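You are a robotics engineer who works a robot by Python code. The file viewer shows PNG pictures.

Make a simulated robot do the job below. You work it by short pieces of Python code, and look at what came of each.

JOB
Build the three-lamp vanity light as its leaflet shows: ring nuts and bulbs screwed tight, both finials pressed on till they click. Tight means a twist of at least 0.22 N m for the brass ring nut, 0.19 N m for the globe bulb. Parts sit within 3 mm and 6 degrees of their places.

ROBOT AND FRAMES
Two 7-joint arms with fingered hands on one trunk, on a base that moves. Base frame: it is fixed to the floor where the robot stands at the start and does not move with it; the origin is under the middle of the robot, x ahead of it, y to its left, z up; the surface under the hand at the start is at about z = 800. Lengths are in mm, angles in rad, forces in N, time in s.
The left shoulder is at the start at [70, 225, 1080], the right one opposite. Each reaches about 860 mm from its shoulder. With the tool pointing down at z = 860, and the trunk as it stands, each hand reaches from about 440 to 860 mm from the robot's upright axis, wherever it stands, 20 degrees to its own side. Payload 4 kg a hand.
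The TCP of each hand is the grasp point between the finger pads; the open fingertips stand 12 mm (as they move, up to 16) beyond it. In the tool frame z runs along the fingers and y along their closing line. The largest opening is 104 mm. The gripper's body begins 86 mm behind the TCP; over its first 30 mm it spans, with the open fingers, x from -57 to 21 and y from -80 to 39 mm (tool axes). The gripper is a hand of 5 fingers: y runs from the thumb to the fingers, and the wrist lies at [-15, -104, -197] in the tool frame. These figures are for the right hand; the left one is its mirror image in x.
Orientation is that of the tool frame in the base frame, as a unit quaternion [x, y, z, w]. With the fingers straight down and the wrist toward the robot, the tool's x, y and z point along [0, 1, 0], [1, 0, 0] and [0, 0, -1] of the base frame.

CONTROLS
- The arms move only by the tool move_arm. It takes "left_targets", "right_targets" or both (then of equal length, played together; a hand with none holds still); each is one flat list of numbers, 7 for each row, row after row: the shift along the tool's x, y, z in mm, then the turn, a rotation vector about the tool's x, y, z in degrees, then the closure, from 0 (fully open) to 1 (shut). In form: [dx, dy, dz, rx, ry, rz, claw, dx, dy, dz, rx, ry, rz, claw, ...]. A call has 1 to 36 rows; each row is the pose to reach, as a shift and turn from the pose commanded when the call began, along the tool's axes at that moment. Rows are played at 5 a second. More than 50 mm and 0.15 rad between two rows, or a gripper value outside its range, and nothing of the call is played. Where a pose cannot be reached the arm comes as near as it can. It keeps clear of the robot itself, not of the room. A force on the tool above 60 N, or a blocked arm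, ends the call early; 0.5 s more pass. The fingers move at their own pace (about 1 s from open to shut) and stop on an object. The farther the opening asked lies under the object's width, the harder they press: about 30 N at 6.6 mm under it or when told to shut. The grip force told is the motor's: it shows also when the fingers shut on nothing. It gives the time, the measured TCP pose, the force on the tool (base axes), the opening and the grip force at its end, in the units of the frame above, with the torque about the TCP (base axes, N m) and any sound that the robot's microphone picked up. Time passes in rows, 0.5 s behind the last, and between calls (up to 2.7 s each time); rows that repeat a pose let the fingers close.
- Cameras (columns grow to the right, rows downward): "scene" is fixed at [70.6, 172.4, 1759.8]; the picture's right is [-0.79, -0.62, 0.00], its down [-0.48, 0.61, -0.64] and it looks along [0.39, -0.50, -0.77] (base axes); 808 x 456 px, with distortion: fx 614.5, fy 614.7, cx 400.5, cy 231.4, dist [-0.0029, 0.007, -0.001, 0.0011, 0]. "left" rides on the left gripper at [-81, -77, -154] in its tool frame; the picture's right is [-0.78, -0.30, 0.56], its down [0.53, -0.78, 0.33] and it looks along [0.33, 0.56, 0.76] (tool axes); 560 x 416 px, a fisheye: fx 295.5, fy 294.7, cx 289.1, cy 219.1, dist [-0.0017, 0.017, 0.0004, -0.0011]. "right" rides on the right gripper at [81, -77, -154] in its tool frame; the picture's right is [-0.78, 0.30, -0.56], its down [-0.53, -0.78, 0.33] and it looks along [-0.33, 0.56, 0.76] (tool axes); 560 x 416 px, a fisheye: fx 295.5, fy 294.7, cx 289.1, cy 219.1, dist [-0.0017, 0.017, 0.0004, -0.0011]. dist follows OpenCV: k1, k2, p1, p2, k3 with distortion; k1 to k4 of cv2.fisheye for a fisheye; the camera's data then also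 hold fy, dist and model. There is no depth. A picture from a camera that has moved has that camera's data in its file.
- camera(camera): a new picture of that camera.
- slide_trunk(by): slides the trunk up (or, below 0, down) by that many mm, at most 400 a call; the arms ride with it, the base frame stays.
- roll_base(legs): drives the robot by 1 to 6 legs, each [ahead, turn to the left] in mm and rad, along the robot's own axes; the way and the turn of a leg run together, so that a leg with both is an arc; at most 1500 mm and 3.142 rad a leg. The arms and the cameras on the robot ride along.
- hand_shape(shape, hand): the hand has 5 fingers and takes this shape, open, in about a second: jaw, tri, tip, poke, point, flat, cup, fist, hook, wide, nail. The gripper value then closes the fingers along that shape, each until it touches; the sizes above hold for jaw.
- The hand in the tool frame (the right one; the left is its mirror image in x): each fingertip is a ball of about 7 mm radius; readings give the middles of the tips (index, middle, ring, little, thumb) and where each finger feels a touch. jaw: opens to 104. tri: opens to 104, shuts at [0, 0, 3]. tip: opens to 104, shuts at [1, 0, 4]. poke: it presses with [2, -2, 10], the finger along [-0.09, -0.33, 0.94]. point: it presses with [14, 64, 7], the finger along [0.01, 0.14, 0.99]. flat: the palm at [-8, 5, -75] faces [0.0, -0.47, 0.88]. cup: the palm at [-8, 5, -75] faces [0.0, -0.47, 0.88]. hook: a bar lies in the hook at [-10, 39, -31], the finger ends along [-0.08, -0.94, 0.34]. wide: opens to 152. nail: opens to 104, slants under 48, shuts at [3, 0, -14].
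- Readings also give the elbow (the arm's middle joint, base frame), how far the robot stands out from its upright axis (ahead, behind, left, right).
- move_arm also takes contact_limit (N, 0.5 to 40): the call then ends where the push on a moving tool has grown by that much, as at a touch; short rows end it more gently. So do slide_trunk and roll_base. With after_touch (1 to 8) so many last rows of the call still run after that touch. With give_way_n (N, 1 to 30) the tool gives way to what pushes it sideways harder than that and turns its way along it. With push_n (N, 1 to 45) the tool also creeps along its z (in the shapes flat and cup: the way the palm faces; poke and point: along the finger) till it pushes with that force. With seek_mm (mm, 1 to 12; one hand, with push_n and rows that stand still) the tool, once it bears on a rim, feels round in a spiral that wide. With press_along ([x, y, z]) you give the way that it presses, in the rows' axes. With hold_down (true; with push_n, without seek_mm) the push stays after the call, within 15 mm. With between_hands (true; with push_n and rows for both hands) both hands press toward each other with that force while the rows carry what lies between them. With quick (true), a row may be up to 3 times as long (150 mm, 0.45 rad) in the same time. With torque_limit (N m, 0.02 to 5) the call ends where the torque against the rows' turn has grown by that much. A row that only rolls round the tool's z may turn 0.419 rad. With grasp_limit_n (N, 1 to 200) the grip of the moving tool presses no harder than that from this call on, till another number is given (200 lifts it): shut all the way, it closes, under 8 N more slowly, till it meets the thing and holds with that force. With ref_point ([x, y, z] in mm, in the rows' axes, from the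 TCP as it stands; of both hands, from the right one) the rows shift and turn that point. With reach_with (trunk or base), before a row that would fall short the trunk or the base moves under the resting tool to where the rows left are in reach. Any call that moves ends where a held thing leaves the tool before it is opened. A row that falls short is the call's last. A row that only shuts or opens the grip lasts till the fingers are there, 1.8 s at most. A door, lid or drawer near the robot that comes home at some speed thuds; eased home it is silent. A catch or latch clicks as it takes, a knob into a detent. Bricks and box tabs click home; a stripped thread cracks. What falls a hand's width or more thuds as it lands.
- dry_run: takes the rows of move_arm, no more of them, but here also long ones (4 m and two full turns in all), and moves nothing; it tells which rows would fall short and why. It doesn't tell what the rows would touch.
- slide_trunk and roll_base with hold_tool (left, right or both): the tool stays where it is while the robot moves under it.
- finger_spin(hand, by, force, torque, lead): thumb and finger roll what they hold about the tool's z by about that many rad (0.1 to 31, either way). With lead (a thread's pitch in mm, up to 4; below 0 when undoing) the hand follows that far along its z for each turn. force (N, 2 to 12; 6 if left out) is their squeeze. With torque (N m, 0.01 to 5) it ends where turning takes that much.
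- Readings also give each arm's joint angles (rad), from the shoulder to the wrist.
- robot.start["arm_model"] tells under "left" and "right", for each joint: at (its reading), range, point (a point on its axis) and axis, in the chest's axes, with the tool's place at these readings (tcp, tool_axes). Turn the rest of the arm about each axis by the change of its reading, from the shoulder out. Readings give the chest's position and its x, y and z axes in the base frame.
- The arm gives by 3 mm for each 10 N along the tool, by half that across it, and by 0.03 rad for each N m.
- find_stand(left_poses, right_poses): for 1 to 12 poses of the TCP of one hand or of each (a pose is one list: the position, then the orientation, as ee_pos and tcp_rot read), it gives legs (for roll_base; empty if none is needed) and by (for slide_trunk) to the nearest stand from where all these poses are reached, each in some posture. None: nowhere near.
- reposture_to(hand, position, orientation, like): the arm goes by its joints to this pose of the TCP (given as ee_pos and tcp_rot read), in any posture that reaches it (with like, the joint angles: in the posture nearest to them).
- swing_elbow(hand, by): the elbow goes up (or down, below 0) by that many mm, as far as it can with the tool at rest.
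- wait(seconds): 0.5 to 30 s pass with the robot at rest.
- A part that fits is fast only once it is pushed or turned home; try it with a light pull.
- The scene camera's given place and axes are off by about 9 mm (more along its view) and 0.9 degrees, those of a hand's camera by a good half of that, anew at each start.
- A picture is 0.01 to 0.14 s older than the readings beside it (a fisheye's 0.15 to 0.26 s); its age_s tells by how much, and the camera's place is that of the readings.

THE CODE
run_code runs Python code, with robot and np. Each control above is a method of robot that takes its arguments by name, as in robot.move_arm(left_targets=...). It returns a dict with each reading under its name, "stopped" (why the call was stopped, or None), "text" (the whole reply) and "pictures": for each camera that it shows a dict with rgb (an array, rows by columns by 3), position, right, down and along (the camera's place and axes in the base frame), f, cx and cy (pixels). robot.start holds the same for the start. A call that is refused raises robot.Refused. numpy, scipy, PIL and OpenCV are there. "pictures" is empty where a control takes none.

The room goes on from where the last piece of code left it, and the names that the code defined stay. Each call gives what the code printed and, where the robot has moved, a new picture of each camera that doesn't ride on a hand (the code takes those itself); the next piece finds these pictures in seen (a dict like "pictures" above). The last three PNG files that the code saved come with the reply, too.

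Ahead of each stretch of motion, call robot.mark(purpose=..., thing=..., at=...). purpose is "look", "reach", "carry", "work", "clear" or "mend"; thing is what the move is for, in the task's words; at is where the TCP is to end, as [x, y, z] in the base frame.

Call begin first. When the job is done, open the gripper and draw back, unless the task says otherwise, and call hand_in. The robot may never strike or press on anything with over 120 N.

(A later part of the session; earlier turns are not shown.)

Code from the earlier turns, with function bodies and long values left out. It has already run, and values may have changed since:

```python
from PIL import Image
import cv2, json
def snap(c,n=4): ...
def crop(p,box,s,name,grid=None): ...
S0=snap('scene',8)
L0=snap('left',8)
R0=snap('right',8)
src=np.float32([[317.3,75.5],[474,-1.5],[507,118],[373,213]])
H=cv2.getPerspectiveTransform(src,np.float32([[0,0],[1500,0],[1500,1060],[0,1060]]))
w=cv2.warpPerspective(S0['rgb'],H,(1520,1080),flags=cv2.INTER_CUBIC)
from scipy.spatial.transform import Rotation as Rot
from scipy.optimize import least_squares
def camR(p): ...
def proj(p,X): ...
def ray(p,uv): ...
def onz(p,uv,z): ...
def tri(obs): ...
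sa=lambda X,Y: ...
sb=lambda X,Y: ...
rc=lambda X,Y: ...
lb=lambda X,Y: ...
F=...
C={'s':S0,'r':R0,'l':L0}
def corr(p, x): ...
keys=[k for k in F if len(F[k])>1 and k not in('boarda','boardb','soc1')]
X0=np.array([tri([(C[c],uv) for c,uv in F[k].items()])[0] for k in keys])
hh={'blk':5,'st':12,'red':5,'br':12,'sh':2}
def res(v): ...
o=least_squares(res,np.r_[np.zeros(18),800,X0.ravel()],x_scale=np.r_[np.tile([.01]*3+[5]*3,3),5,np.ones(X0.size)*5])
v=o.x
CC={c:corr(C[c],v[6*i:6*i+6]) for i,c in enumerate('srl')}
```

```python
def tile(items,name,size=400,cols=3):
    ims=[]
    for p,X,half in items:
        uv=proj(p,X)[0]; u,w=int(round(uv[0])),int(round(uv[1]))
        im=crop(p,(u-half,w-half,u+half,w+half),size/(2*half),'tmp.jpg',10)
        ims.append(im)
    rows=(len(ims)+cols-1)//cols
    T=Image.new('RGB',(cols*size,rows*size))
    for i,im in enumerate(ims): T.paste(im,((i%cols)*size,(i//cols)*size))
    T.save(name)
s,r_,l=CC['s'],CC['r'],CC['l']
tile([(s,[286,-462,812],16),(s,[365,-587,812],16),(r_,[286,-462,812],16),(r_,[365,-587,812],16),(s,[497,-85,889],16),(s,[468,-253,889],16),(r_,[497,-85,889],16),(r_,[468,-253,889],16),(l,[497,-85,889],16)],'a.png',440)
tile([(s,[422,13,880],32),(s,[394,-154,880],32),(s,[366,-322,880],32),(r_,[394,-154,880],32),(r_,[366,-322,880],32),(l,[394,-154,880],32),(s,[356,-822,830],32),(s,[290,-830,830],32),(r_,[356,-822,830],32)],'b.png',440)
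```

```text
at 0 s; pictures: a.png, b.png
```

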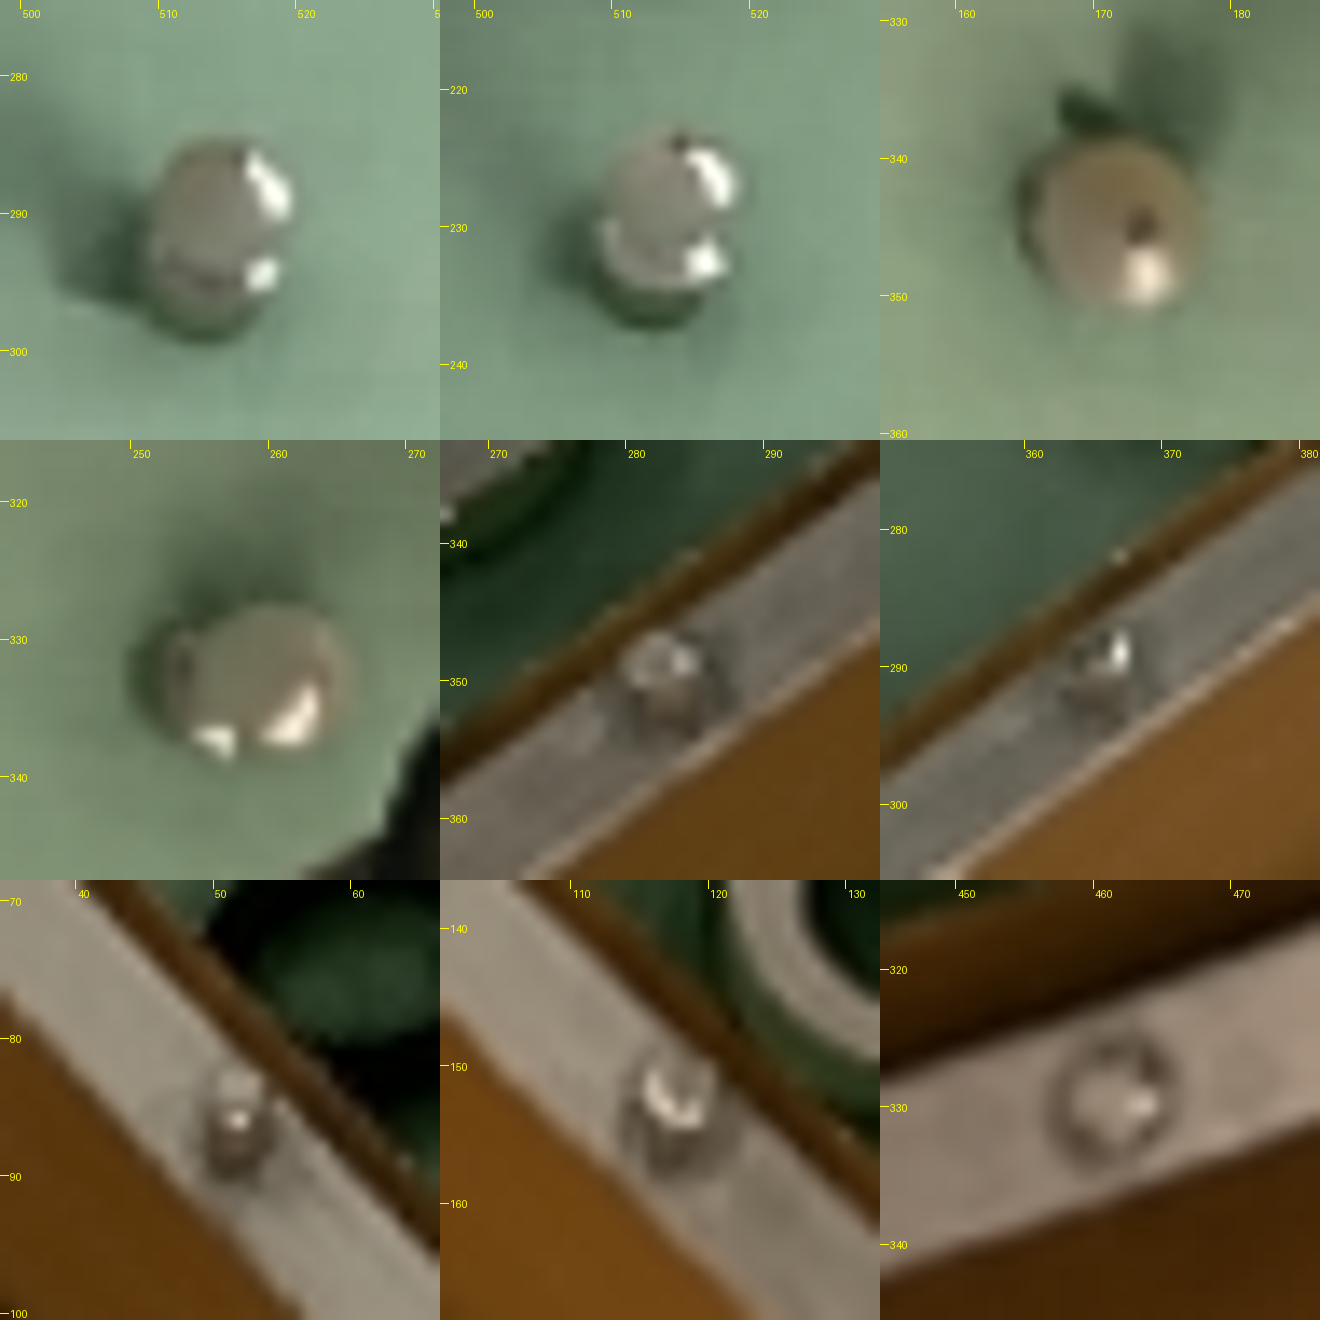

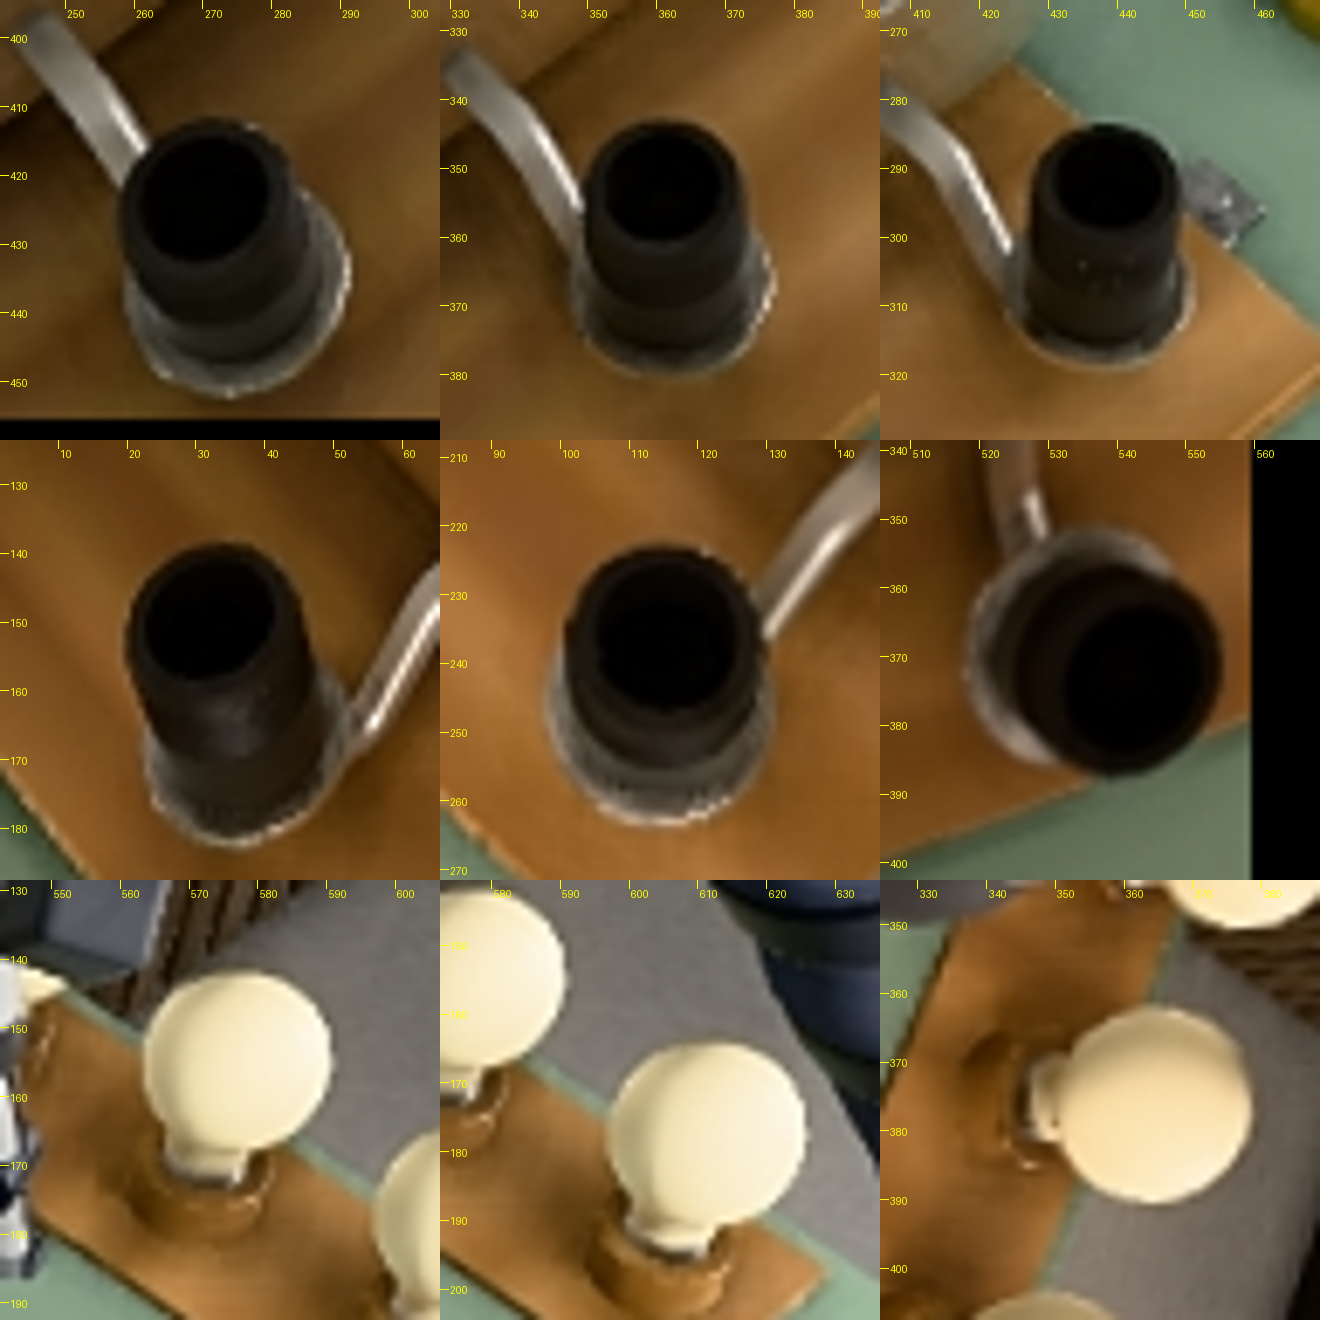

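```python
from scipy.ndimage import map_coordinates, gaussian_filter
from PIL import ImageDraw
def circ(c,r,n=72,a0=0,a1=2*np.pi):
    a=np.linspace(a0,a1,n,endpoint=False)
    return np.array(c,float)+r*np.stack([np.cos(a),np.sin(a),0*a],1)
def overlay(p,curves,center,half,size=440,gamma=1.0,pts=None):
    uv=proj(p,center)[0]; u,w=int(round(uv[0])),int(round(uv[1]))
    rgb=p['rgb']
    if gamma!=1: rgb=(255*(rgb/255.)**gamma).astype(np.uint8)
    sc=size/(2*half)
    im=crop(rgb,(u-half,w-half,u+half,w+half),sc,'tmp.jpg',10 if half<40 else 20)
    d=ImageDraw.Draw(im)
    cols=[(255,0,255),(0,255,255),(255,255,0),(0,255,0),(255,128,0),(80,80,255)]
    for i,cv in enumerate(curves):
        for q in proj(p,cv):
            x,y=(q[0]+.5-(u-half))*sc,(q[1]+.5-(w-half))*sc
            d.ellipse([x-1,y-1,x+1,y+1],fill=cols[i%6])
    if pts is not None:
        for q in pts:
            x,y=(q[0]+.5-(u-half))*sc,(q[1]+.5-(w-half))*sc
            d.ellipse([x-1,y-1,x+1,y+1],fill=(255,0,0))
    return im
def sheet(ims,name,cols=3):
    size=ims[0].width; rows=(len(ims)+cols-1)//cols
    T=Image.new('RGB',(min(cols,len(ims))*size,rows*size))
    for i,im in enumerate(ims): T.paste(im,((i%cols)*size,(i//cols)*size))
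    T.save(name)
ims=[]
for p in (s,r_,l):
    c=np.array([730.6,-281.6,798]); ims.append(overlay(p,[circ(c,19),circ(c+[0,0,50],70),circ(c-[0,0,3],52)],c+[0,0,25],50))
for p in (s,r_,l):
    c=np.array([561.3,-234.2,806]); ims.append(overlay(p,[circ(c,19),circ(c,30),circ(c-[0,0,11],30)],c,24))
for p in (s,r_,l):
    c=np.array([394.5,-153.9,898]); ims.append(overlay(p,[circ(c,14),circ(c,18.5),circ(c-[0,0,45],24)],c-[0,0,20],28,gamma=.5))
sheet(ims,'a.png')
```

```text
at 0 s; pictures: a.png
```

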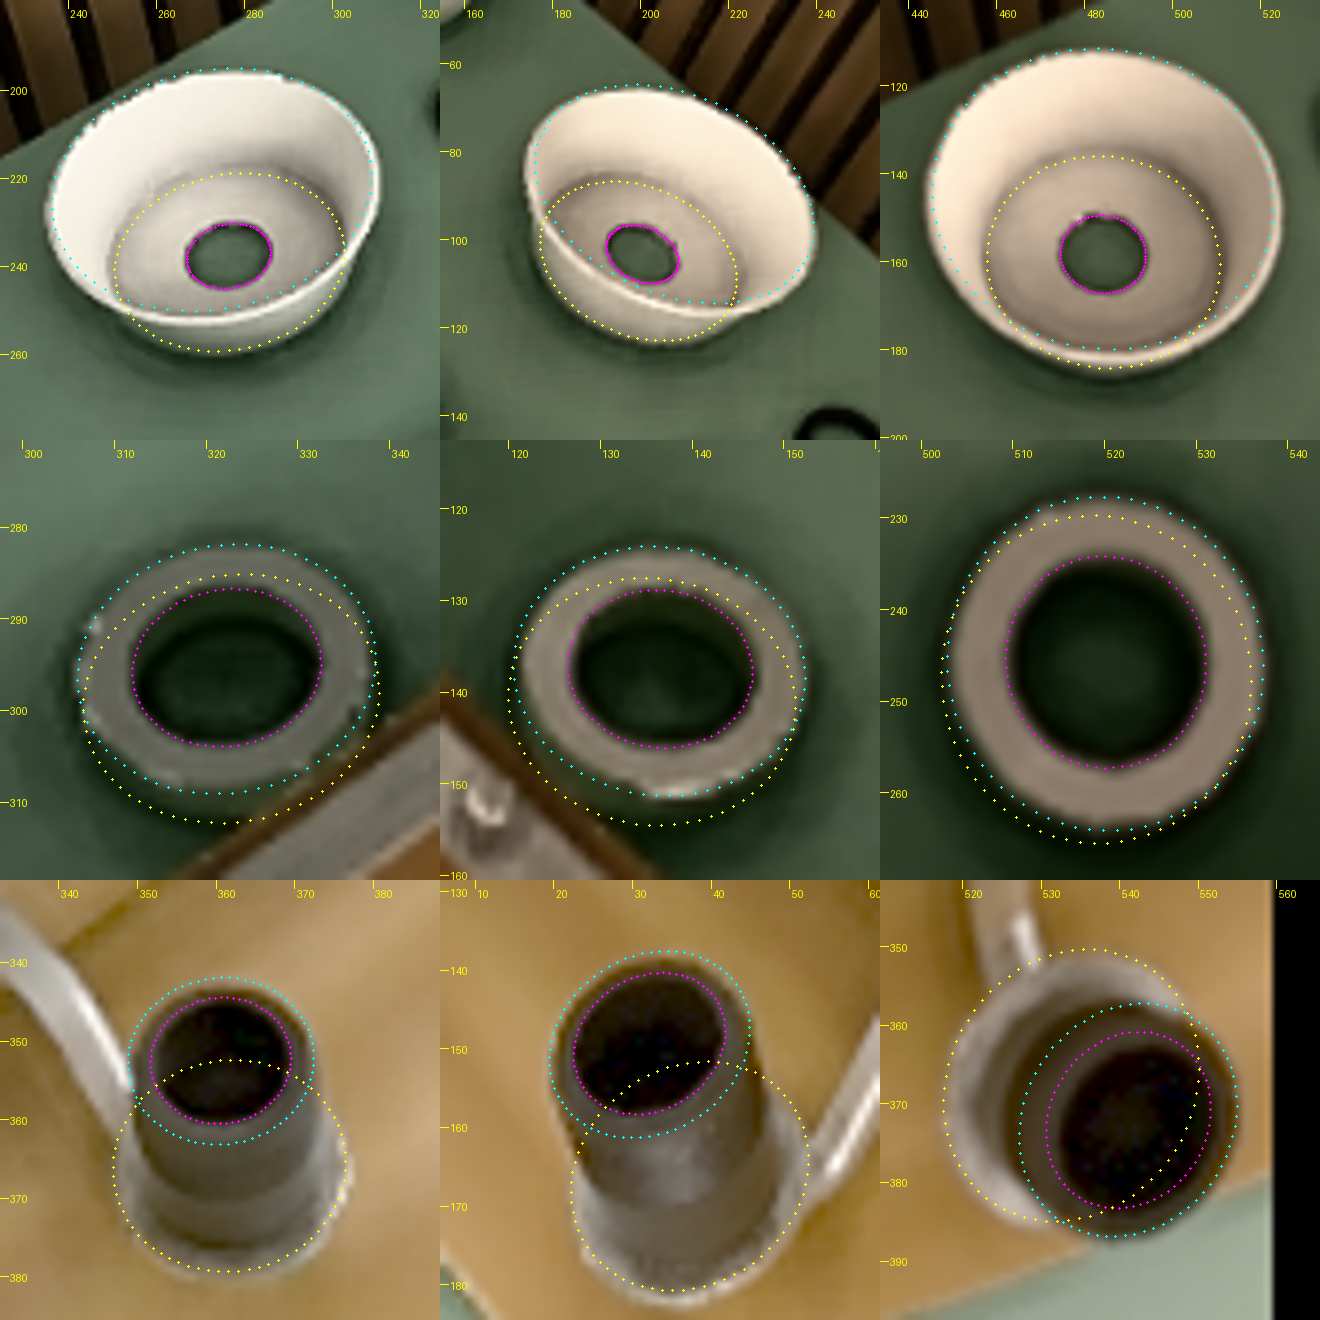

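```python
AM=robot.start['arm_model']
def fk(hand,q,full=False):
    m=AM[hand]; R=np.eye(3); t=np.zeros(3); pts=[];axs=[]
    for i in range(7):
        a=np.array(m['axis'][i]); a/=np.linalg.norm(a); p=np.array(m['point'][i])
        pts.append(R@p+t); axs.append(R@a)
        Ri=Rot.from_rotvec(a*(q[i]-m['at'][i])).as_matrix()
        t=R@(p-Ri@p)+t; R=R@Ri
    T=np.array(m['tool_axes']).T
    if full: return R@np.array(m['tcp'])+t,R@T,np.array(pts),np.array(axs)
    return R@np.array(m['tcp'])+t,R@T
def Rdown(yaw):  # yaw deg: heading of the tool's y
    return Rot.from_euler('z',yaw,degrees=True).as_matrix()@np.array([[0,1,0],[1,0,0],[0,0,-1.]]).T
def ik(hand,pos,R,q0,chest=(1.5,-.5,1080.9),head=0,it=60,mar=0.03):
    m=AM[hand]; rg=np.array(m['range']); q=np.array(q0,float)
    Rz=Rot.from_euler('z',head).as_matrix()
    pos=Rz.T@(np.array(pos)-np.array(chest)); R=Rz.T@R
    lo,hi=rg[:,0]+mar,rg[:,1]-mar
    for k in range(it):
        p,Rc,pts,axs=fk(hand,q,True)
        e=np.r_[(pos-p)/300,Rot.from_matrix(R@Rc.T).as_rotvec()]
        if np.linalg.norm(e)<2e-3: return q,True
        J=np.vstack([np.cross(axs,p-pts).T/300,axs.T])
        w=np.ones(7)
        for _ in range(3):
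            Jw=J*w; dq=w*(Jw.T@np.linalg.solve(Jw@Jw.T+1e-3*np.eye(6),e))
            bad=((q<=lo+1e-6)&(dq<0))|((q>=hi-1e-6)&(dq>0))
            if not bad.any(): break
            w[bad]=0
        dq*=min(1,0.4/max(1e-9,abs(dq).max()))
        q=np.clip(q+dq,lo,hi)
    return q,False
qr=np.array(robot.start['right_joint angles']); ql=np.array(robot.start['left_joint angles'])
for h in ('right','left'):
    p,R,pts,axs=fk(h,AM[h]['at'],True); print(np.linalg.norm(pts[3]-pts[1]),np.linalg.norm(pts[5]-pts[3]), R.T@(pts[5]-p), R.T@axs[6])
TG={'fin1':(286,-462,812),'fin2':(365,-587,812),'stud1':(497,-85,905),'stud2':(468,-253,905),'soc1':(422,13,865),'soc2':(394,-154,865),'soc3':(366,-322,865),'soc1h':(422,13,980),'soc2h':(394,-154,980),'soc3h':(366,-322,980),
'st1':(604,-120,805),'blk1':(665,-9,805),'blk3':(697,-422,805),'sh1':(798,-50,835),'sh2':(731,-282,835),'sh3':(472,-671,835),'red3':(292,-699,805),'br3':(262,-620,805),'bulb1':(425,-835,850),'bulb3':(288,-811,850)}
yaws=list(range(-120,181,15))
def scan(hand,names,chest,head=0):
    print('       '+' '.join(f'{y:4d}' for y in yaws))
    q0=qr if hand=='right' else ql
    for n in names:
        row=[]
        for y in yaws:
            ok=False
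            for qq in (q0,np.array([0.9,0.9,0.3*(1 if hand=='right' else -1),1.5,1.0,-1.2,0.3])):
                q,ok=ik(hand,TG[n],Rdown(y),qq,chest,head,it=40)
                if ok: break
            row.append(f'{q[5]:4.1f}' if ok else '   .')
        print(f'{n:6s} '+' '.join(row))
import time;t=time.time()
scan('right',TG,(1.5,-.5,1080.9)); print(time.time()-t)
print(onz(s,[sa(1360,465),sa(860,903),sb(1340,368),sb(830,798)],795))
print(onz(l,[lb(62,415),lb(270,1340),lb(910,15)],795))
```

```text
330.5585727219913 310.72904595483186 [ -14.99 -104.38 -197.32] [-0.   0.6  0.8]
330.63348287794446 310.65971737578076 [  14.89 -104.38 -197.21] [-0.  -0.6 -0.8]
       -120 -105  -90  -75  -60  -45  -30  -15    0   15   30   45   60   75   90  105  120  135  150  165  180
fin1      . -2.0 -2.0    .    .    .    . -1.7 -1.7 -1.8 -1.9 -1.9 -2.0 -2.0 -2.0 -1.9 -1.9 -1.9 -1.9 -1.9 -1.9
fin2   -1.8 -1.9 -1.9 -1.8 -1.7 -1.6 -1.6 -1.6 -1.7 -1.7 -1.8 -1.9 -1.9 -2.0 -2.0 -2.0 -2.0 -2.0 -2.0 -2.0 -2.0
stud1     .    .    . -1.9 -1.9 -1.8 -1.9 -1.9 -1.9 -0.9 -0.7 -0.5 -0.5 -0.6 -0.8 -1.8 -1.9 -2.0 -2.0    .    .
stud2     . -1.9 -1.7 -1.6 -1.4 -1.3 -1.1 -1.0 -0.8 -0.7 -0.6 -0.6 -1.5 -1.6 -1.7 -1.1 -1.3 -1.4 -1.5 -1.6 -1.8
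soc1      .    .    . -1.6 -1.9 -1.8 -1.9 -1.8 -1.9 -1.9 -1.8 -1.7 -1.6 -1.6 -1.6 -1.7 -1.8 -1.9 -2.0    .    .
soc2      .    . -1.2    . -1.8 -1.9 -2.0    .    .    .    . -1.4 -1.4 -1.4 -1.5 -1.6 -1.7 -1.9 -2.0 -2.0 -2.0
soc3      .    . -1.5 -1.5    .    .    .    .    .    . -1.7 -1.7 -1.7 -1.8 -1.8 -1.9 -1.9 -2.0 -2.0 -2.0 -1.9
soc1h     . -1.7 -1.7 -1.9 -1.9 -1.9 -1.8 -1.9 -1.8 -1.9 -1.9 -1.8 -1.7 -1.7 -1.7 -1.7 -1.8 -1.9 -2.0    .    .
soc2h  -1.5 -1.6 -1.8 -1.8 -1.8 -1.9 -1.5 -1.2 -0.9 -0.8 -0.6 -0.6 -0.6 -0.7 -0.9 -1.0 -1.2 -1.3 -1.5 -1.6 -1.8
soc3h  -1.8 -1.8 -1.8 -1.7 -1.6    .    .    .    . -1.6 -1.6 -1.6 -1.6 -1.5 -1.8 -1.4 -1.5 -1.6 -1.7 -1.8 -1.8
st1       .    .    . -2.0 -1.9 -1.9 -1.9 -1.7 -1.6 -1.5 -1.4 -1.4 -1.4 -1.5 -1.6 -1.7 -1.9 -1.9 -2.0    .    .
blk1      .    .    .    . -1.8 -1.8 -1.7 -1.6 -1.5 -1.4 -1.3 -1.3 -1.3 -1.3 -1.4    .    .    .    .    .    .
blk3      .    . -1.7 -1.7 -1.6 -1.5 -1.4 -1.3 -1.2 -1.2 -1.3 -1.4    .    .    .    .    .    .    .    .    .
sh1       .    .    .    .    .    .    .    .    .    .    .    .    .    .    .    .    .    .    .    .    .
sh2       .    .    . -1.7 -1.7 -1.6 -1.5 -1.4 -1.3 -1.3 -1.3 -1.3 -1.4    .    .    .    .    .    .    .    .
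sh3    -2.0 -1.8 -1.7 -1.6 -1.5 -1.4 -1.4 -1.4 -1.4 -1.4 -1.5 -1.7    .    .    .    .    .    .    .    .    .
red3   -1.9 -1.9 -1.7 -1.6 -1.6 -1.6 -1.6 -1.6 -1.7 -1.8 -1.8 -1.9 -1.9 -1.9 -2.0 -2.0 -1.9    .    . -2.0 -2.0
br3    -1.9 -2.0 -1.9 -1.8 -1.7 -1.6 -1.6 -1.7 -1.7 -1.8 -1.9 -2.0 -2.0 -2.0 -1.9 -1.9 -1.9 -1.9 -2.0 -2.0 -2.0
bulb1     . -1.4 -1.4 -1.3 -1.2 -1.2 -1.2    .    .    .    .    .    .    .    .    .    .    .    .    .    .
bulb3  -1.8 -1.7 -1.6 -1.5 -1.5 -1.5 -1.5 -1.6 -1.6 -1.6    .    .    .    .    .    .    .    .    .    .    .
17.853209257125854
[[ 263.47 -345.32  795.  ]
 [ 311.85  -60.26  795.  ]
 [ 181.17 -815.05  795.  ]
 [ 254.05 -422.91  795.  ]]
[[ 909.44   37.22  795.  ]
 [ 427.77  121.05  795.  ]
 [ 812.93 -485.16  795.  ]]
at 0 s; pictures: none, as the robot has not moved
```

```python
LAST={'r':robot.start}
def pose(hand='right',r=None):
    r=r or LAST['r']
    return np.array(r[f'{hand}_ee_pos'],float),Rot.from_quat(r[f'{hand}_tcp_rot']).as_matrix()
def rel(p0,R0,p,R,c):
    return list(R0.T@(np.array(p,float)-p0))+list(np.degrees(Rot.from_matrix(R0.T@R).as_rotvec()))+[float(c)]
def dry(poses,hand='right'):
    p0,R0=pose(hand); rows=[]
    for p,R in poses: rows+=rel(p0,R0,p,R if not np.isscalar(R) else Rdown(R),0)
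    r=robot.dry_run(**{f'{hand}_targets':[float(x) for x in rows]})
    return r
for name,ps in {
 'fin1':[((286,-462,900),30),((286,-462,808),30),((286,-462,950),30),((468,-253,950),30),((468,-253,897),30)],
 'fin2':[((365,-587,900),30),((365,-587,808),30),((365,-587,950),30),((497,-85,950),0),((497,-85,897),0)],
 'socs80':[((366,-322,1000),80),((366,-322,860),80),((366,-322,1000),80),((394,-154,1000),80),((394,-154,860),80),((394,-154,1000),80),((422,13,1000),80),((422,13,860),80)],
 'socs45':[((366,-322,1000),45),((366,-322,860),45),((366,-322,1000),45),((394,-154,1000),45),((394,-154,860),45),((394,-154,1000),45),((422,13,1000),45),((422,13,860),45)],
 'socs10':[((366,-322,1000),10),((366,-322,860),10),((366,-322,1000),10),((394,-154,1000),10),((394,-154,860),10),((394,-154,1000),10),((422,13,1000),10),((422,13,860),10)],
 'sh1':[((600,-200,1000),15),((798,-50,900),15),((798,-50,835),15)],
 'bulb1':[((425,-835,950),-55),((425,-835,850),-55)],
}.items():
    print(name,dry(ps)['text'])
```

```text
fin1 every row is in reach
right fingertips at the last pose, as now bent (base frame): [[515.0, -219.0, 893.0], [524.0, -233.0, 892.0], [532.0, -248.0, 896.0], [538.0, -262.0, 915.0], [416.0, -282.0, 894.0]]
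fin2 every row is in reach
right fingertips at the last pose, as now bent (base frame): [[554.0, -79.0, 893.0], [555.0, -96.0, 892.0], [555.0, -113.0, 896.0], [553.0, -128.0, 915.0], [437.0, -85.0, 894.0]]
socs80 every row is in reach
right fingertips at the last pose, as now bent (base frame): [[425.0, 71.0, 856.0], [442.0, 69.0, 855.0], [459.0, 66.0, 859.0], [474.0, 62.0, 878.0], [411.0, -45.0, 857.0]]
socs45 every row is in reach
right fingertips at the last pose, as now bent (base frame): [[458.0, 58.0, 856.0], [471.0, 47.0, 855.0], [483.0, 35.0, 859.0], [492.0, 23.0, 878.0], [380.0, -29.0, 857.0]]
socs10 right hand would fall short: row 5, 6, 7, 8 (row 5: joint 4 at its end (1 is at the shoulder); short by 91.0 mm and 0.0 rad; another posture of the arm reaches the last pose; with reach_with the robot looks for a place from which the rows are in reach)
right fingertips at the last pose, as now bent (base frame): [[477.0, 29.0, 856.0], [481.0, 13.0, 855.0], [484.0, -4.0, 859.0], [485.0, -19.0, 878.0], [363.0, 3.0, 857.0]]
sh1 right hand would fall short: row 2, 3 (row 2: joint 1, 2 at its end (1 is at the shoulder); short by 176.0 mm and 0.0 rad; no clear posture reaches the last pose from here; it does with the base 100.0 mm ahead and 0.0 to the left; it does with the tool turned by [0.14, -0.506, 0.0] rad about the base axes; with reach_with the robot looks for a place from which the rows are in reach)
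right fingertips at the last pose, as now bent (base frame): [[852.0, -29.0, 831.0], [857.0, -45.0, 830.0], [862.0, -61.0, 834.0], [864.0, -76.0, 853.0], [740.0, -65.0, 832.0]]
bulb1 every row is in reach
right fingertips at the last pose, as now bent (base frame): [[463.0, -879.0, 846.0], [449.0, -889.0, 845.0], [435.0, -899.0, 849.0], [422.0, -906.0, 868.0], [391.0, -786.0, 847.0]]
at 0 s; pictures: scene
```

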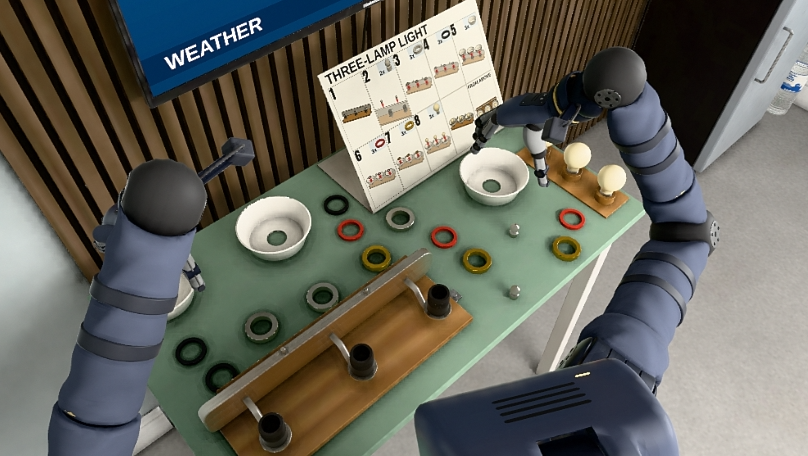

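```python
pl0,Rl0=pose('left'); pr0,Rr0=pose('right')
CAMT={}
for h,p,(p0,R0) in (('left',L0,(pl0,Rl0)),('right',R0,(pr0,Rr0))):
    CAMT[h]=(R0.T@(np.array(p['position'])-p0),R0.T@camR(p))
    print(CAMT[h])
R0=CC['r'] and C['r']
def simcam(hand,p,R):
    q=dict(C['l'] if hand=='left' else C['r']); t,M=CAMT[hand]
    q['position']=np.array(p)+R@t; q['right'],q['down'],q['along']=(R@M).T
    return q
pts=[(422,13,898),(394,-154,898),(366,-322,898),(497,-85,889),(468,-253,889),(422,13,850),(394,-154,980)]
for yaw,tilt,p in [(-50,0,(430,280,900)),(-45,25,(450,270,930)),(-40,30,(460,280,940)),(-35,35,(470,290,960)),(-55,30,(440,260,950))]:
    R=Rdown(yaw)@Rot.from_euler('x',-tilt,degrees=True).as_matrix()
    q=simcam('left',p,R); print(yaw,tilt,R[:,2],q['position'],proj(q,pts).round().tolist())
    print(dry([((520,200,1080),-20),(p,R)],'left')['text'])
```

```text
(array([ -81.12,  -76.98, -154.99]), array([[-0.77,  0.54,  0.34],
       [-0.3 , -0.78,  0.55],
       [ 0.56,  0.33,  0.76]]))
(array([  81.7,  -78.8, -154.2]), array([[-0.78, -0.54, -0.33],
       [ 0.3 , -0.78,  0.56],
       [-0.56,  0.33,  0.76]]))
-50 0 [ 0.  0. -1.] [ 318.38  286.83 1054.99] [[368.0, 8.0], [399.0, -57.0], [417.0, -93.0], [328.0, -11.0], [362.0, -61.0], [385.0, 41.0], [373.0, -109.0]]
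every row is in reach
left fingertips at the last pose, as now bent (base frame): [[463.0, 232.0, 898.0], [476.0, 243.0, 897.0], [490.0, 253.0, 901.0], [500.0, 265.0, 920.0], [392.0, 326.0, 899.0]]
-45 25 [ 0.3  -0.3  -0.91] [ 296.99  308.29 1037.94] [[447.0, 86.0], [481.0, 28.0], [499.0, -4.0], [416.0, 71.0], [450.0, 27.0], [463.0, 121.0], [455.0, -22.0]]
every row is in reach
left fingertips at the last pose, as now bent (base frame): [[484.0, 228.0, 953.0], [497.0, 239.0, 952.0], [508.0, 252.0, 956.0], [512.0, 270.0, 972.0], [413.0, 308.0, 904.0]]
-40 30 [ 0.38 -0.32 -0.87] [ 297.42  310.53 1035.74] [[484.0, 95.0], [520.0, 38.0], [539.0, 5.0], [454.0, 79.0], [489.0, 36.0], [499.0, 131.0], [494.0, -15.0]]
every row is in reach
left fingertips at the last pose, as now bent (base frame): [[496.0, 243.0, 967.0], [508.0, 255.0, 967.0], [518.0, 269.0, 971.0], [518.0, 288.0, 986.0], [422.0, 313.0, 910.0]]
-35 35 [ 0.47 -0.33 -0.82] [ 298.99  310.71 1042.81] [[525.0, 113.0], [562.0, 53.0], [581.0, 19.0], [494.0, 94.0], [530.0, 49.0], [538.0, 150.0], [537.0, -2.0]]
every row is in reach
left fingertips at the last pose, as now bent (base frame): [[507.0, 258.0, 992.0], [518.0, 271.0, 992.0], [527.0, 285.0, 995.0], [524.0, 305.0, 1009.0], [431.0, 318.0, 926.0]]
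-55 30 [ 0.29 -0.41 -0.87] [ 290.86  331.56 1045.74] [[421.0, 127.0], [448.0, 71.0], [463.0, 39.0], [392.0, 115.0], [420.0, 72.0], [438.0, 157.0], [422.0, 27.0]]
every row is in reach
left fingertips at the last pose, as now bent (base frame): [[465.0, 215.0, 977.0], [480.0, 223.0, 977.0], [493.0, 234.0, 981.0], [498.0, 253.0, 996.0], [411.0, 302.0, 920.0]]
at 0 s; pictures: scene
```

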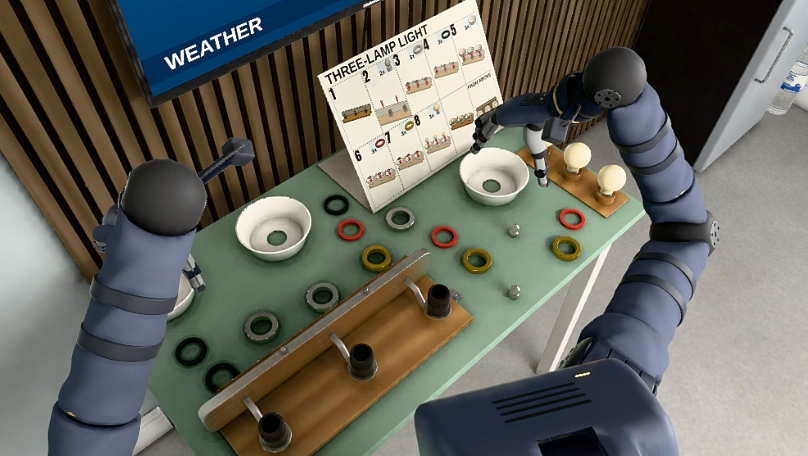

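```python
from scipy.spatial.transform import Slerp
LOG=[]
def keep(r):
    LAST['r']=r; LOG.append({k:v for k,v in r.items() if k not in('pictures',)}); return r
def show(r,hand='right'):
    p,R=pose(hand,r)
    print('t',r['clock'],'stopped:',r['stopped'],'| pos',p,'yaw %.1f'%np.degrees(np.arctan2(R[1,1],R[0,1])),'z',R[:,2].round(3),'| F',r[f'{hand}_force'],'T',r[f'{hand}_wrist_torque'],'| open',r[f'{hand}_opening'],'grip',r[f'{hand}_grip_force'])
    known=('clock','left_','right_','trunk travel','robot x','stands out','chest','at ')
    for ln in r['text'].split('\n'):
        if not ln.startswith(known) or 'touch' in ln or (ln.startswith(hand) and 'fingertips' in ln): print('   ',ln)
def dense(wps,blend):
    # wps: (p,R,c); rounded polyline
    n=len(wps); Ps=[np.array(w[0],float) for w in wps]
    Rs=Rot.from_matrix(np.array([w[1] for w in wps])); cs=[w[2] for w in wps]
    sl=Slerp(np.arange(n),Rs)
    L=[max(np.linalg.norm(Ps[i+1]-Ps[i]),1e-6) for i in range(n-1)]
    P=lambda t:np.array([np.interp(t,np.arange(n),[p[k] for p in Ps]) for k in range(3)]).T
    ts=np.linspace(0,n-1,(n-1)*200+1); X=P(ts); Rr=sl(ts); Q=Rr.as_quat(); cc=np.interp(ts,np.arange(n),cs)
    for i in range(1,len(Q)):
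        if Q[i]@Q[i-1]<0: Q[i]*=-1
    X2=X.copy();Q2=Q.copy()
    for i in range(1,n-1):
        b=blend[i-1] if hasattr(blend,'__len__') else blend
        if b<=0: continue
        a=int(200*min(.5,b/L[i-1])); e=int(200*min(.5,b/L[i]))
        i0,i1=200*i-a,200*i+e
        if i1-i0<2: continue
        u=np.linspace(0,1,i1-i0+1)[:,None]
        X2[i0:i1+1]=(1-u)**2*X[i0]+2*u*(1-u)*X[200*i]+u*u*X[i1]
        Q2[i0:i1+1]=(1-u)**2*Q[i0]+2*u*(1-u)*Q[200*i]+u*u*Q[i1]
    return X2,Rot.from_quat(Q2),cc
def plan(wps,hand='right',c0=None,v=44,w=0.13,blend=40,n=None,ease=(2,3)):
    p0,R0_=pose(hand)
    c0=CL[hand] if c0 is None else c0
    wps=[(p0,R0_,c0)]+[(p,Rdown(R) if np.isscalar(R) else R,c) for p,R,c in wps]
    X,Rr,cc=dense(wps,blend)
    dp=np.linalg.norm(np.diff(X,axis=0),axis=1); da=(Rr[:-1].inv()*Rr[1:]).magnitude()
    sdist=np.r_[0,np.cumsum(np.maximum(dp/v,da/w)+1e-7)]; T=sdist[-1]
    def prof(N):
        k=np.arange(N)+.5
        return np.minimum(1,np.minimum((k+.3)/max(ease[0],1e-3),(N-k+.1)/max(ease[1],1e-3)))
    N=n or next(N for N in range(1,200) if prof(N).sum()>=T)
    st=np.cumsum(prof(N)); st=st/st[-1]*T
    idx=np.interp(st,sdist,np.arange(len(X)))
    sl=Slerp(np.arange(len(X)),Rr)
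    rows=[]
    for t in idx:
        t=min(t,len(X)-1)
        p=np.array([np.interp(t,np.arange(len(X)),X[:,k]) for k in range(3)])
        rows.append(rel(p0,R0_,p,sl(t).as_matrix(),np.interp(t,np.arange(len(X)),cc)))
    return np.array(rows)
CL={'right':0.,'left':0.}
flat=lambda rows:[float(x) for x in np.array(rows).ravel()]
def check(rows,hand='right'):
    t=robot.dry_run(**{f'{hand}_targets':flat(rows)})['text'].split('\n')[0]
    return t.startswith('every row'),t
def run(rows,hand='right',chk=True,**kw):
    if chk:
        ok,t=check(rows,hand)
        if not ok: raise RuntimeError(t)
    r=keep(robot.move_arm(**{f'{hand}_targets':flat(rows)},**kw)); CL[hand]=float(np.array(rows)[-1][6]); show(r,hand); return r
cl=lambda mm:float(np.clip(1-mm/104,0,1))
Rpark=Rdown(-60)@Rot.from_euler('x',-38,degrees=True).as_matrix()
ppark=(490,245,965)
q=simcam('left',ppark,Rpark); print(q['position'],proj(q,pts).round().tolist())
lw=[((545,190,1120),Rdown(-25)@Rot.from_euler('x',-15,degrees=True).as_matrix(),0),(ppark,Rpark,0)]
lrows=plan(lw,'left',blend=100); N=len(lrows)
rrows=plan([((286,-462,875),5,cl(46))],n=N)
print(N,check(lrows,'left'),check(rrows))
robot.mark(purpose='reach',thing='finial',at=[286,-462,875])
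r=keep(robot.hand_shape(shape='tip',hand='right')); show(r)
if check(lrows,'left')[0] and check(rrows)[0]:
    r=keep(robot.move_arm(left_targets=flat(lrows),right_targets=flat(rrows))); CL['right']=cl(46); print(r['text'])
    V={}
    V['r1']=snap('right'); V['l1']=snap('left'); V['s1']=snap('scene')
    crop(V['r1'],(0,0,560,416),2,'a.png',20); crop(V['l1'],(0,0,560,416),2,'b.png',20)
```

```text
[ 341.71  339.61 1039.74] [[459.0, 152.0], [475.0, 100.0], [482.0, 71.0], [420.0, 146.0], [443.0, 105.0], [475.0, 184.0], [449.0, 55.0]]
12 (True, 'every row is in reach') (True, 'every row is in reach')
t 0.9 stopped: None | pos [ 347.  -458.6 1112.8] yaw 0.0 z [ 0.  0. -1.] | F [-0.2, -0.3, -0.6] T [0.0, -0.01, -0.01] | open 103.2 grip 0.1
    right_fingertips: [[1.2, 58.3, 2.4], [-8.6, -4.1, -42.3], [-25.0, -7.7, -50.3], [-37.4, -9.2, -55.0], [-0.1, -58.4, 1.8]]
clock: 3.8
left_ee_pos: [489.7, 245.7, 966.3]
left_tcp_rot: [0.913, 0.246, 0.086, 0.313]
left_force: [-0.8, -0.6, -0.1]
left_wrist_torque: [0.01, 0.0, 0.02]
left_opening: 103.6
left_grip_force: 0.0
left_shape: jaw
left_fingertips: [[-6.3, 57.8, 2.8], [11.5, 58.9, 5.0], [28.4, 60.5, 0.5], [42.5, 56.8, -18.6], [-0.3, -59.0, 1.3]]
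left_joint angles: [0.454, 1.398, -0.421, 1.965, 2.449, -0.679, -1.059]
left_elbow: [114.3, 546.9, 1032.4]
right_ee_pos: [284.8, -461.3, 874.0]
right_tcp_rot: [0.675, 0.738, 0.0, -0.001]
right_force: [0.5, 0.5, 0.2]
right_wrist_torque: [-0.03, 0.01, -0.01]
right_opening: 37.4
right_grip_force: 0.1
right_shape: tip
right_fingertips: [[0.7, 18.9, 2.4], [-8.7, -4.1, -49.1], [-25.1, -6.5, -57.5], [-36.6, -8.9, -62.9], [1.1, -22.0, 1.4]]
right_joint angles: [-0.546, 0.689, 1.161, 2.349, 1.307, -1.667, -0.12]
right_elbow: [-50.1, -450.5, 867.8]
left joints allow a turn about the tool's z of: [2.793, -0.349]
right joints allow a turn about the tool's z of: [0.524, -2.443]
trunk travel left (down, up): [-575.0, 365.0]
robot x, y, heading: [0.2, 0.2, 0.001]
stands out: [554.0, 270.0, 619.0, 533.0]
chest position: [0.5, 1.3, 1080.5]
chest axes: [[1.0, 0.0, 0.0001], [0.0, 1.0, 0.0], [-0.0001, 0.0, 1.0]]
at 4 s; pictures: scene, a.png, b.png
```

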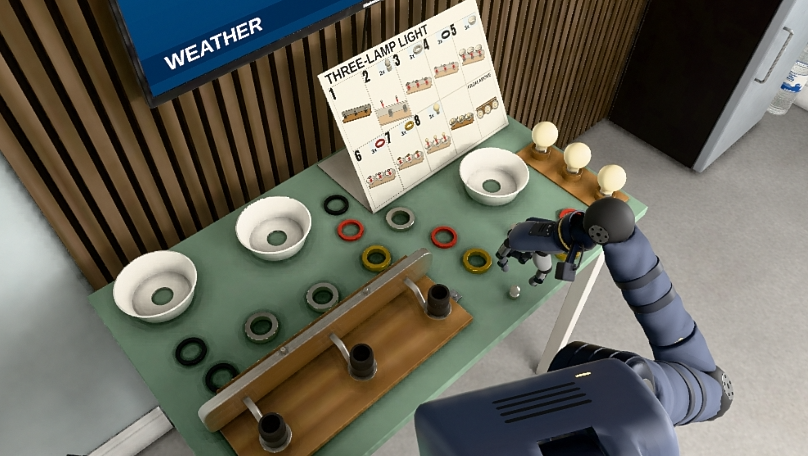

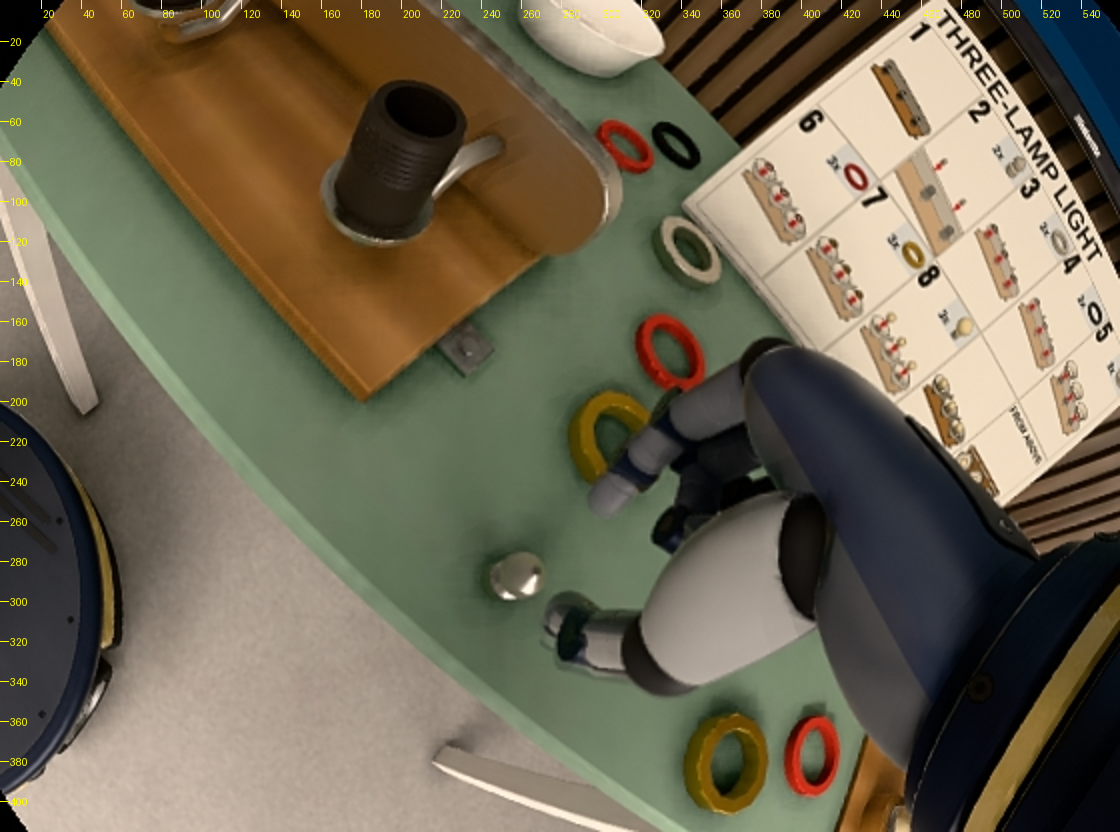

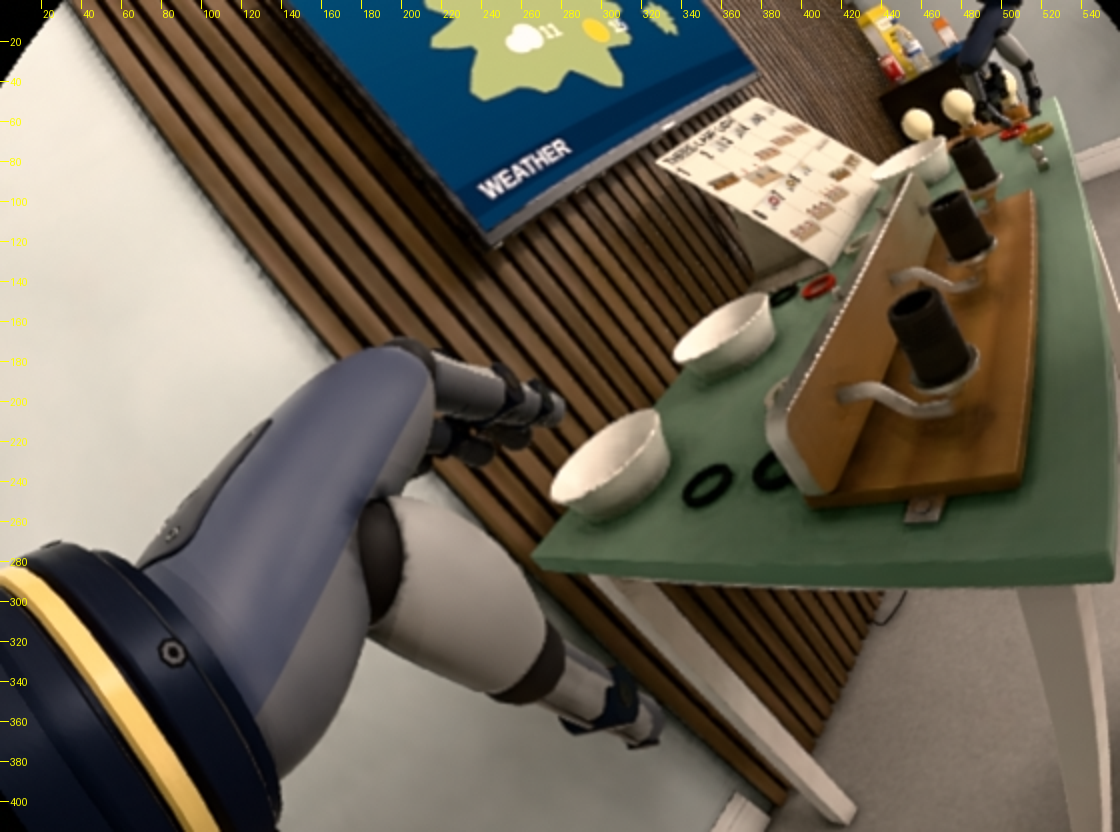

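```python
r=robot.camera(camera='right'); print(r['text'])
for h,p in (('left',V['l1']),('right',V['r1'])):
    p0,R0_=pose(h); print(R0_.T@(np.array(p['position'])-p0), np.degrees(Rot.from_matrix(CAMT[h][1].T@R0_.T@camR(p)).as_rotvec()), p['position'])
XC={'scene':v[0:6].copy(),'right':v[6:12].copy(),'left':v[12:18].copy()}
r1=corr(V['r1'],XC['right']); l1=corr(V['l1'],XC['left']); s1=corr(V['s1'],XC['scene'])
ims=[]
c=np.array([365.85,-321.9,899]); ims.append(overlay(r1,[circ(c,13.5),circ(c,17.5),circ(c-[0,0,47],24)],c-[0,0,20],50,gamma=.5))
c=np.array([286.3,-461.7,795]); ims.append(overlay(r1,[circ(c,9,24),circ(c+[0,0,22],9,24)],c+[0,0,12],24))
c=np.array([262.25,-619.7,806]); ims.append(overlay(r1,[circ(c,19),circ(c,28)],c,34))
c=np.array([470.1,-493.35,800]); ims.append(overlay(r1,[circ(c,19),circ(c,26)],c,30))
c=np.array([422.2,13.5,899]); ims.append(overlay(l1,[circ(c,13.5),circ(c,17.5),circ(c-[0,0,47],24)],c-[0,0,20],40,gamma=.5))
c=np.array([286.3,-461.7,795]); ims.append(overlay(l1,[circ(c,9,12),circ(c+[0,0,22],9,12)],c+[0,0,12],14))
pp,RR=pose(); tips=np.array(LAST['r']['right_fingertips'])@RR.T+pp
ims.append(overlay(r1,[tips,[pp]],pp,60)); ims.append(overlay(s1,[tips,[pp]],pp,40)); ims.append(overlay(l1,[tips,[pp]],pp,30))
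sheet(ims,'a.png')
```

```text
taken
[ -80.66  -76.9  -154.82] [ 0.05  0.1  -0.17] [ 341.4  339.6 1041. ]
[  81.43  -75.28 -154.18] [-0.06  0.09  0.18] [ 202.8 -387.1 1028.4]
at 4 s; pictures: a.png
```

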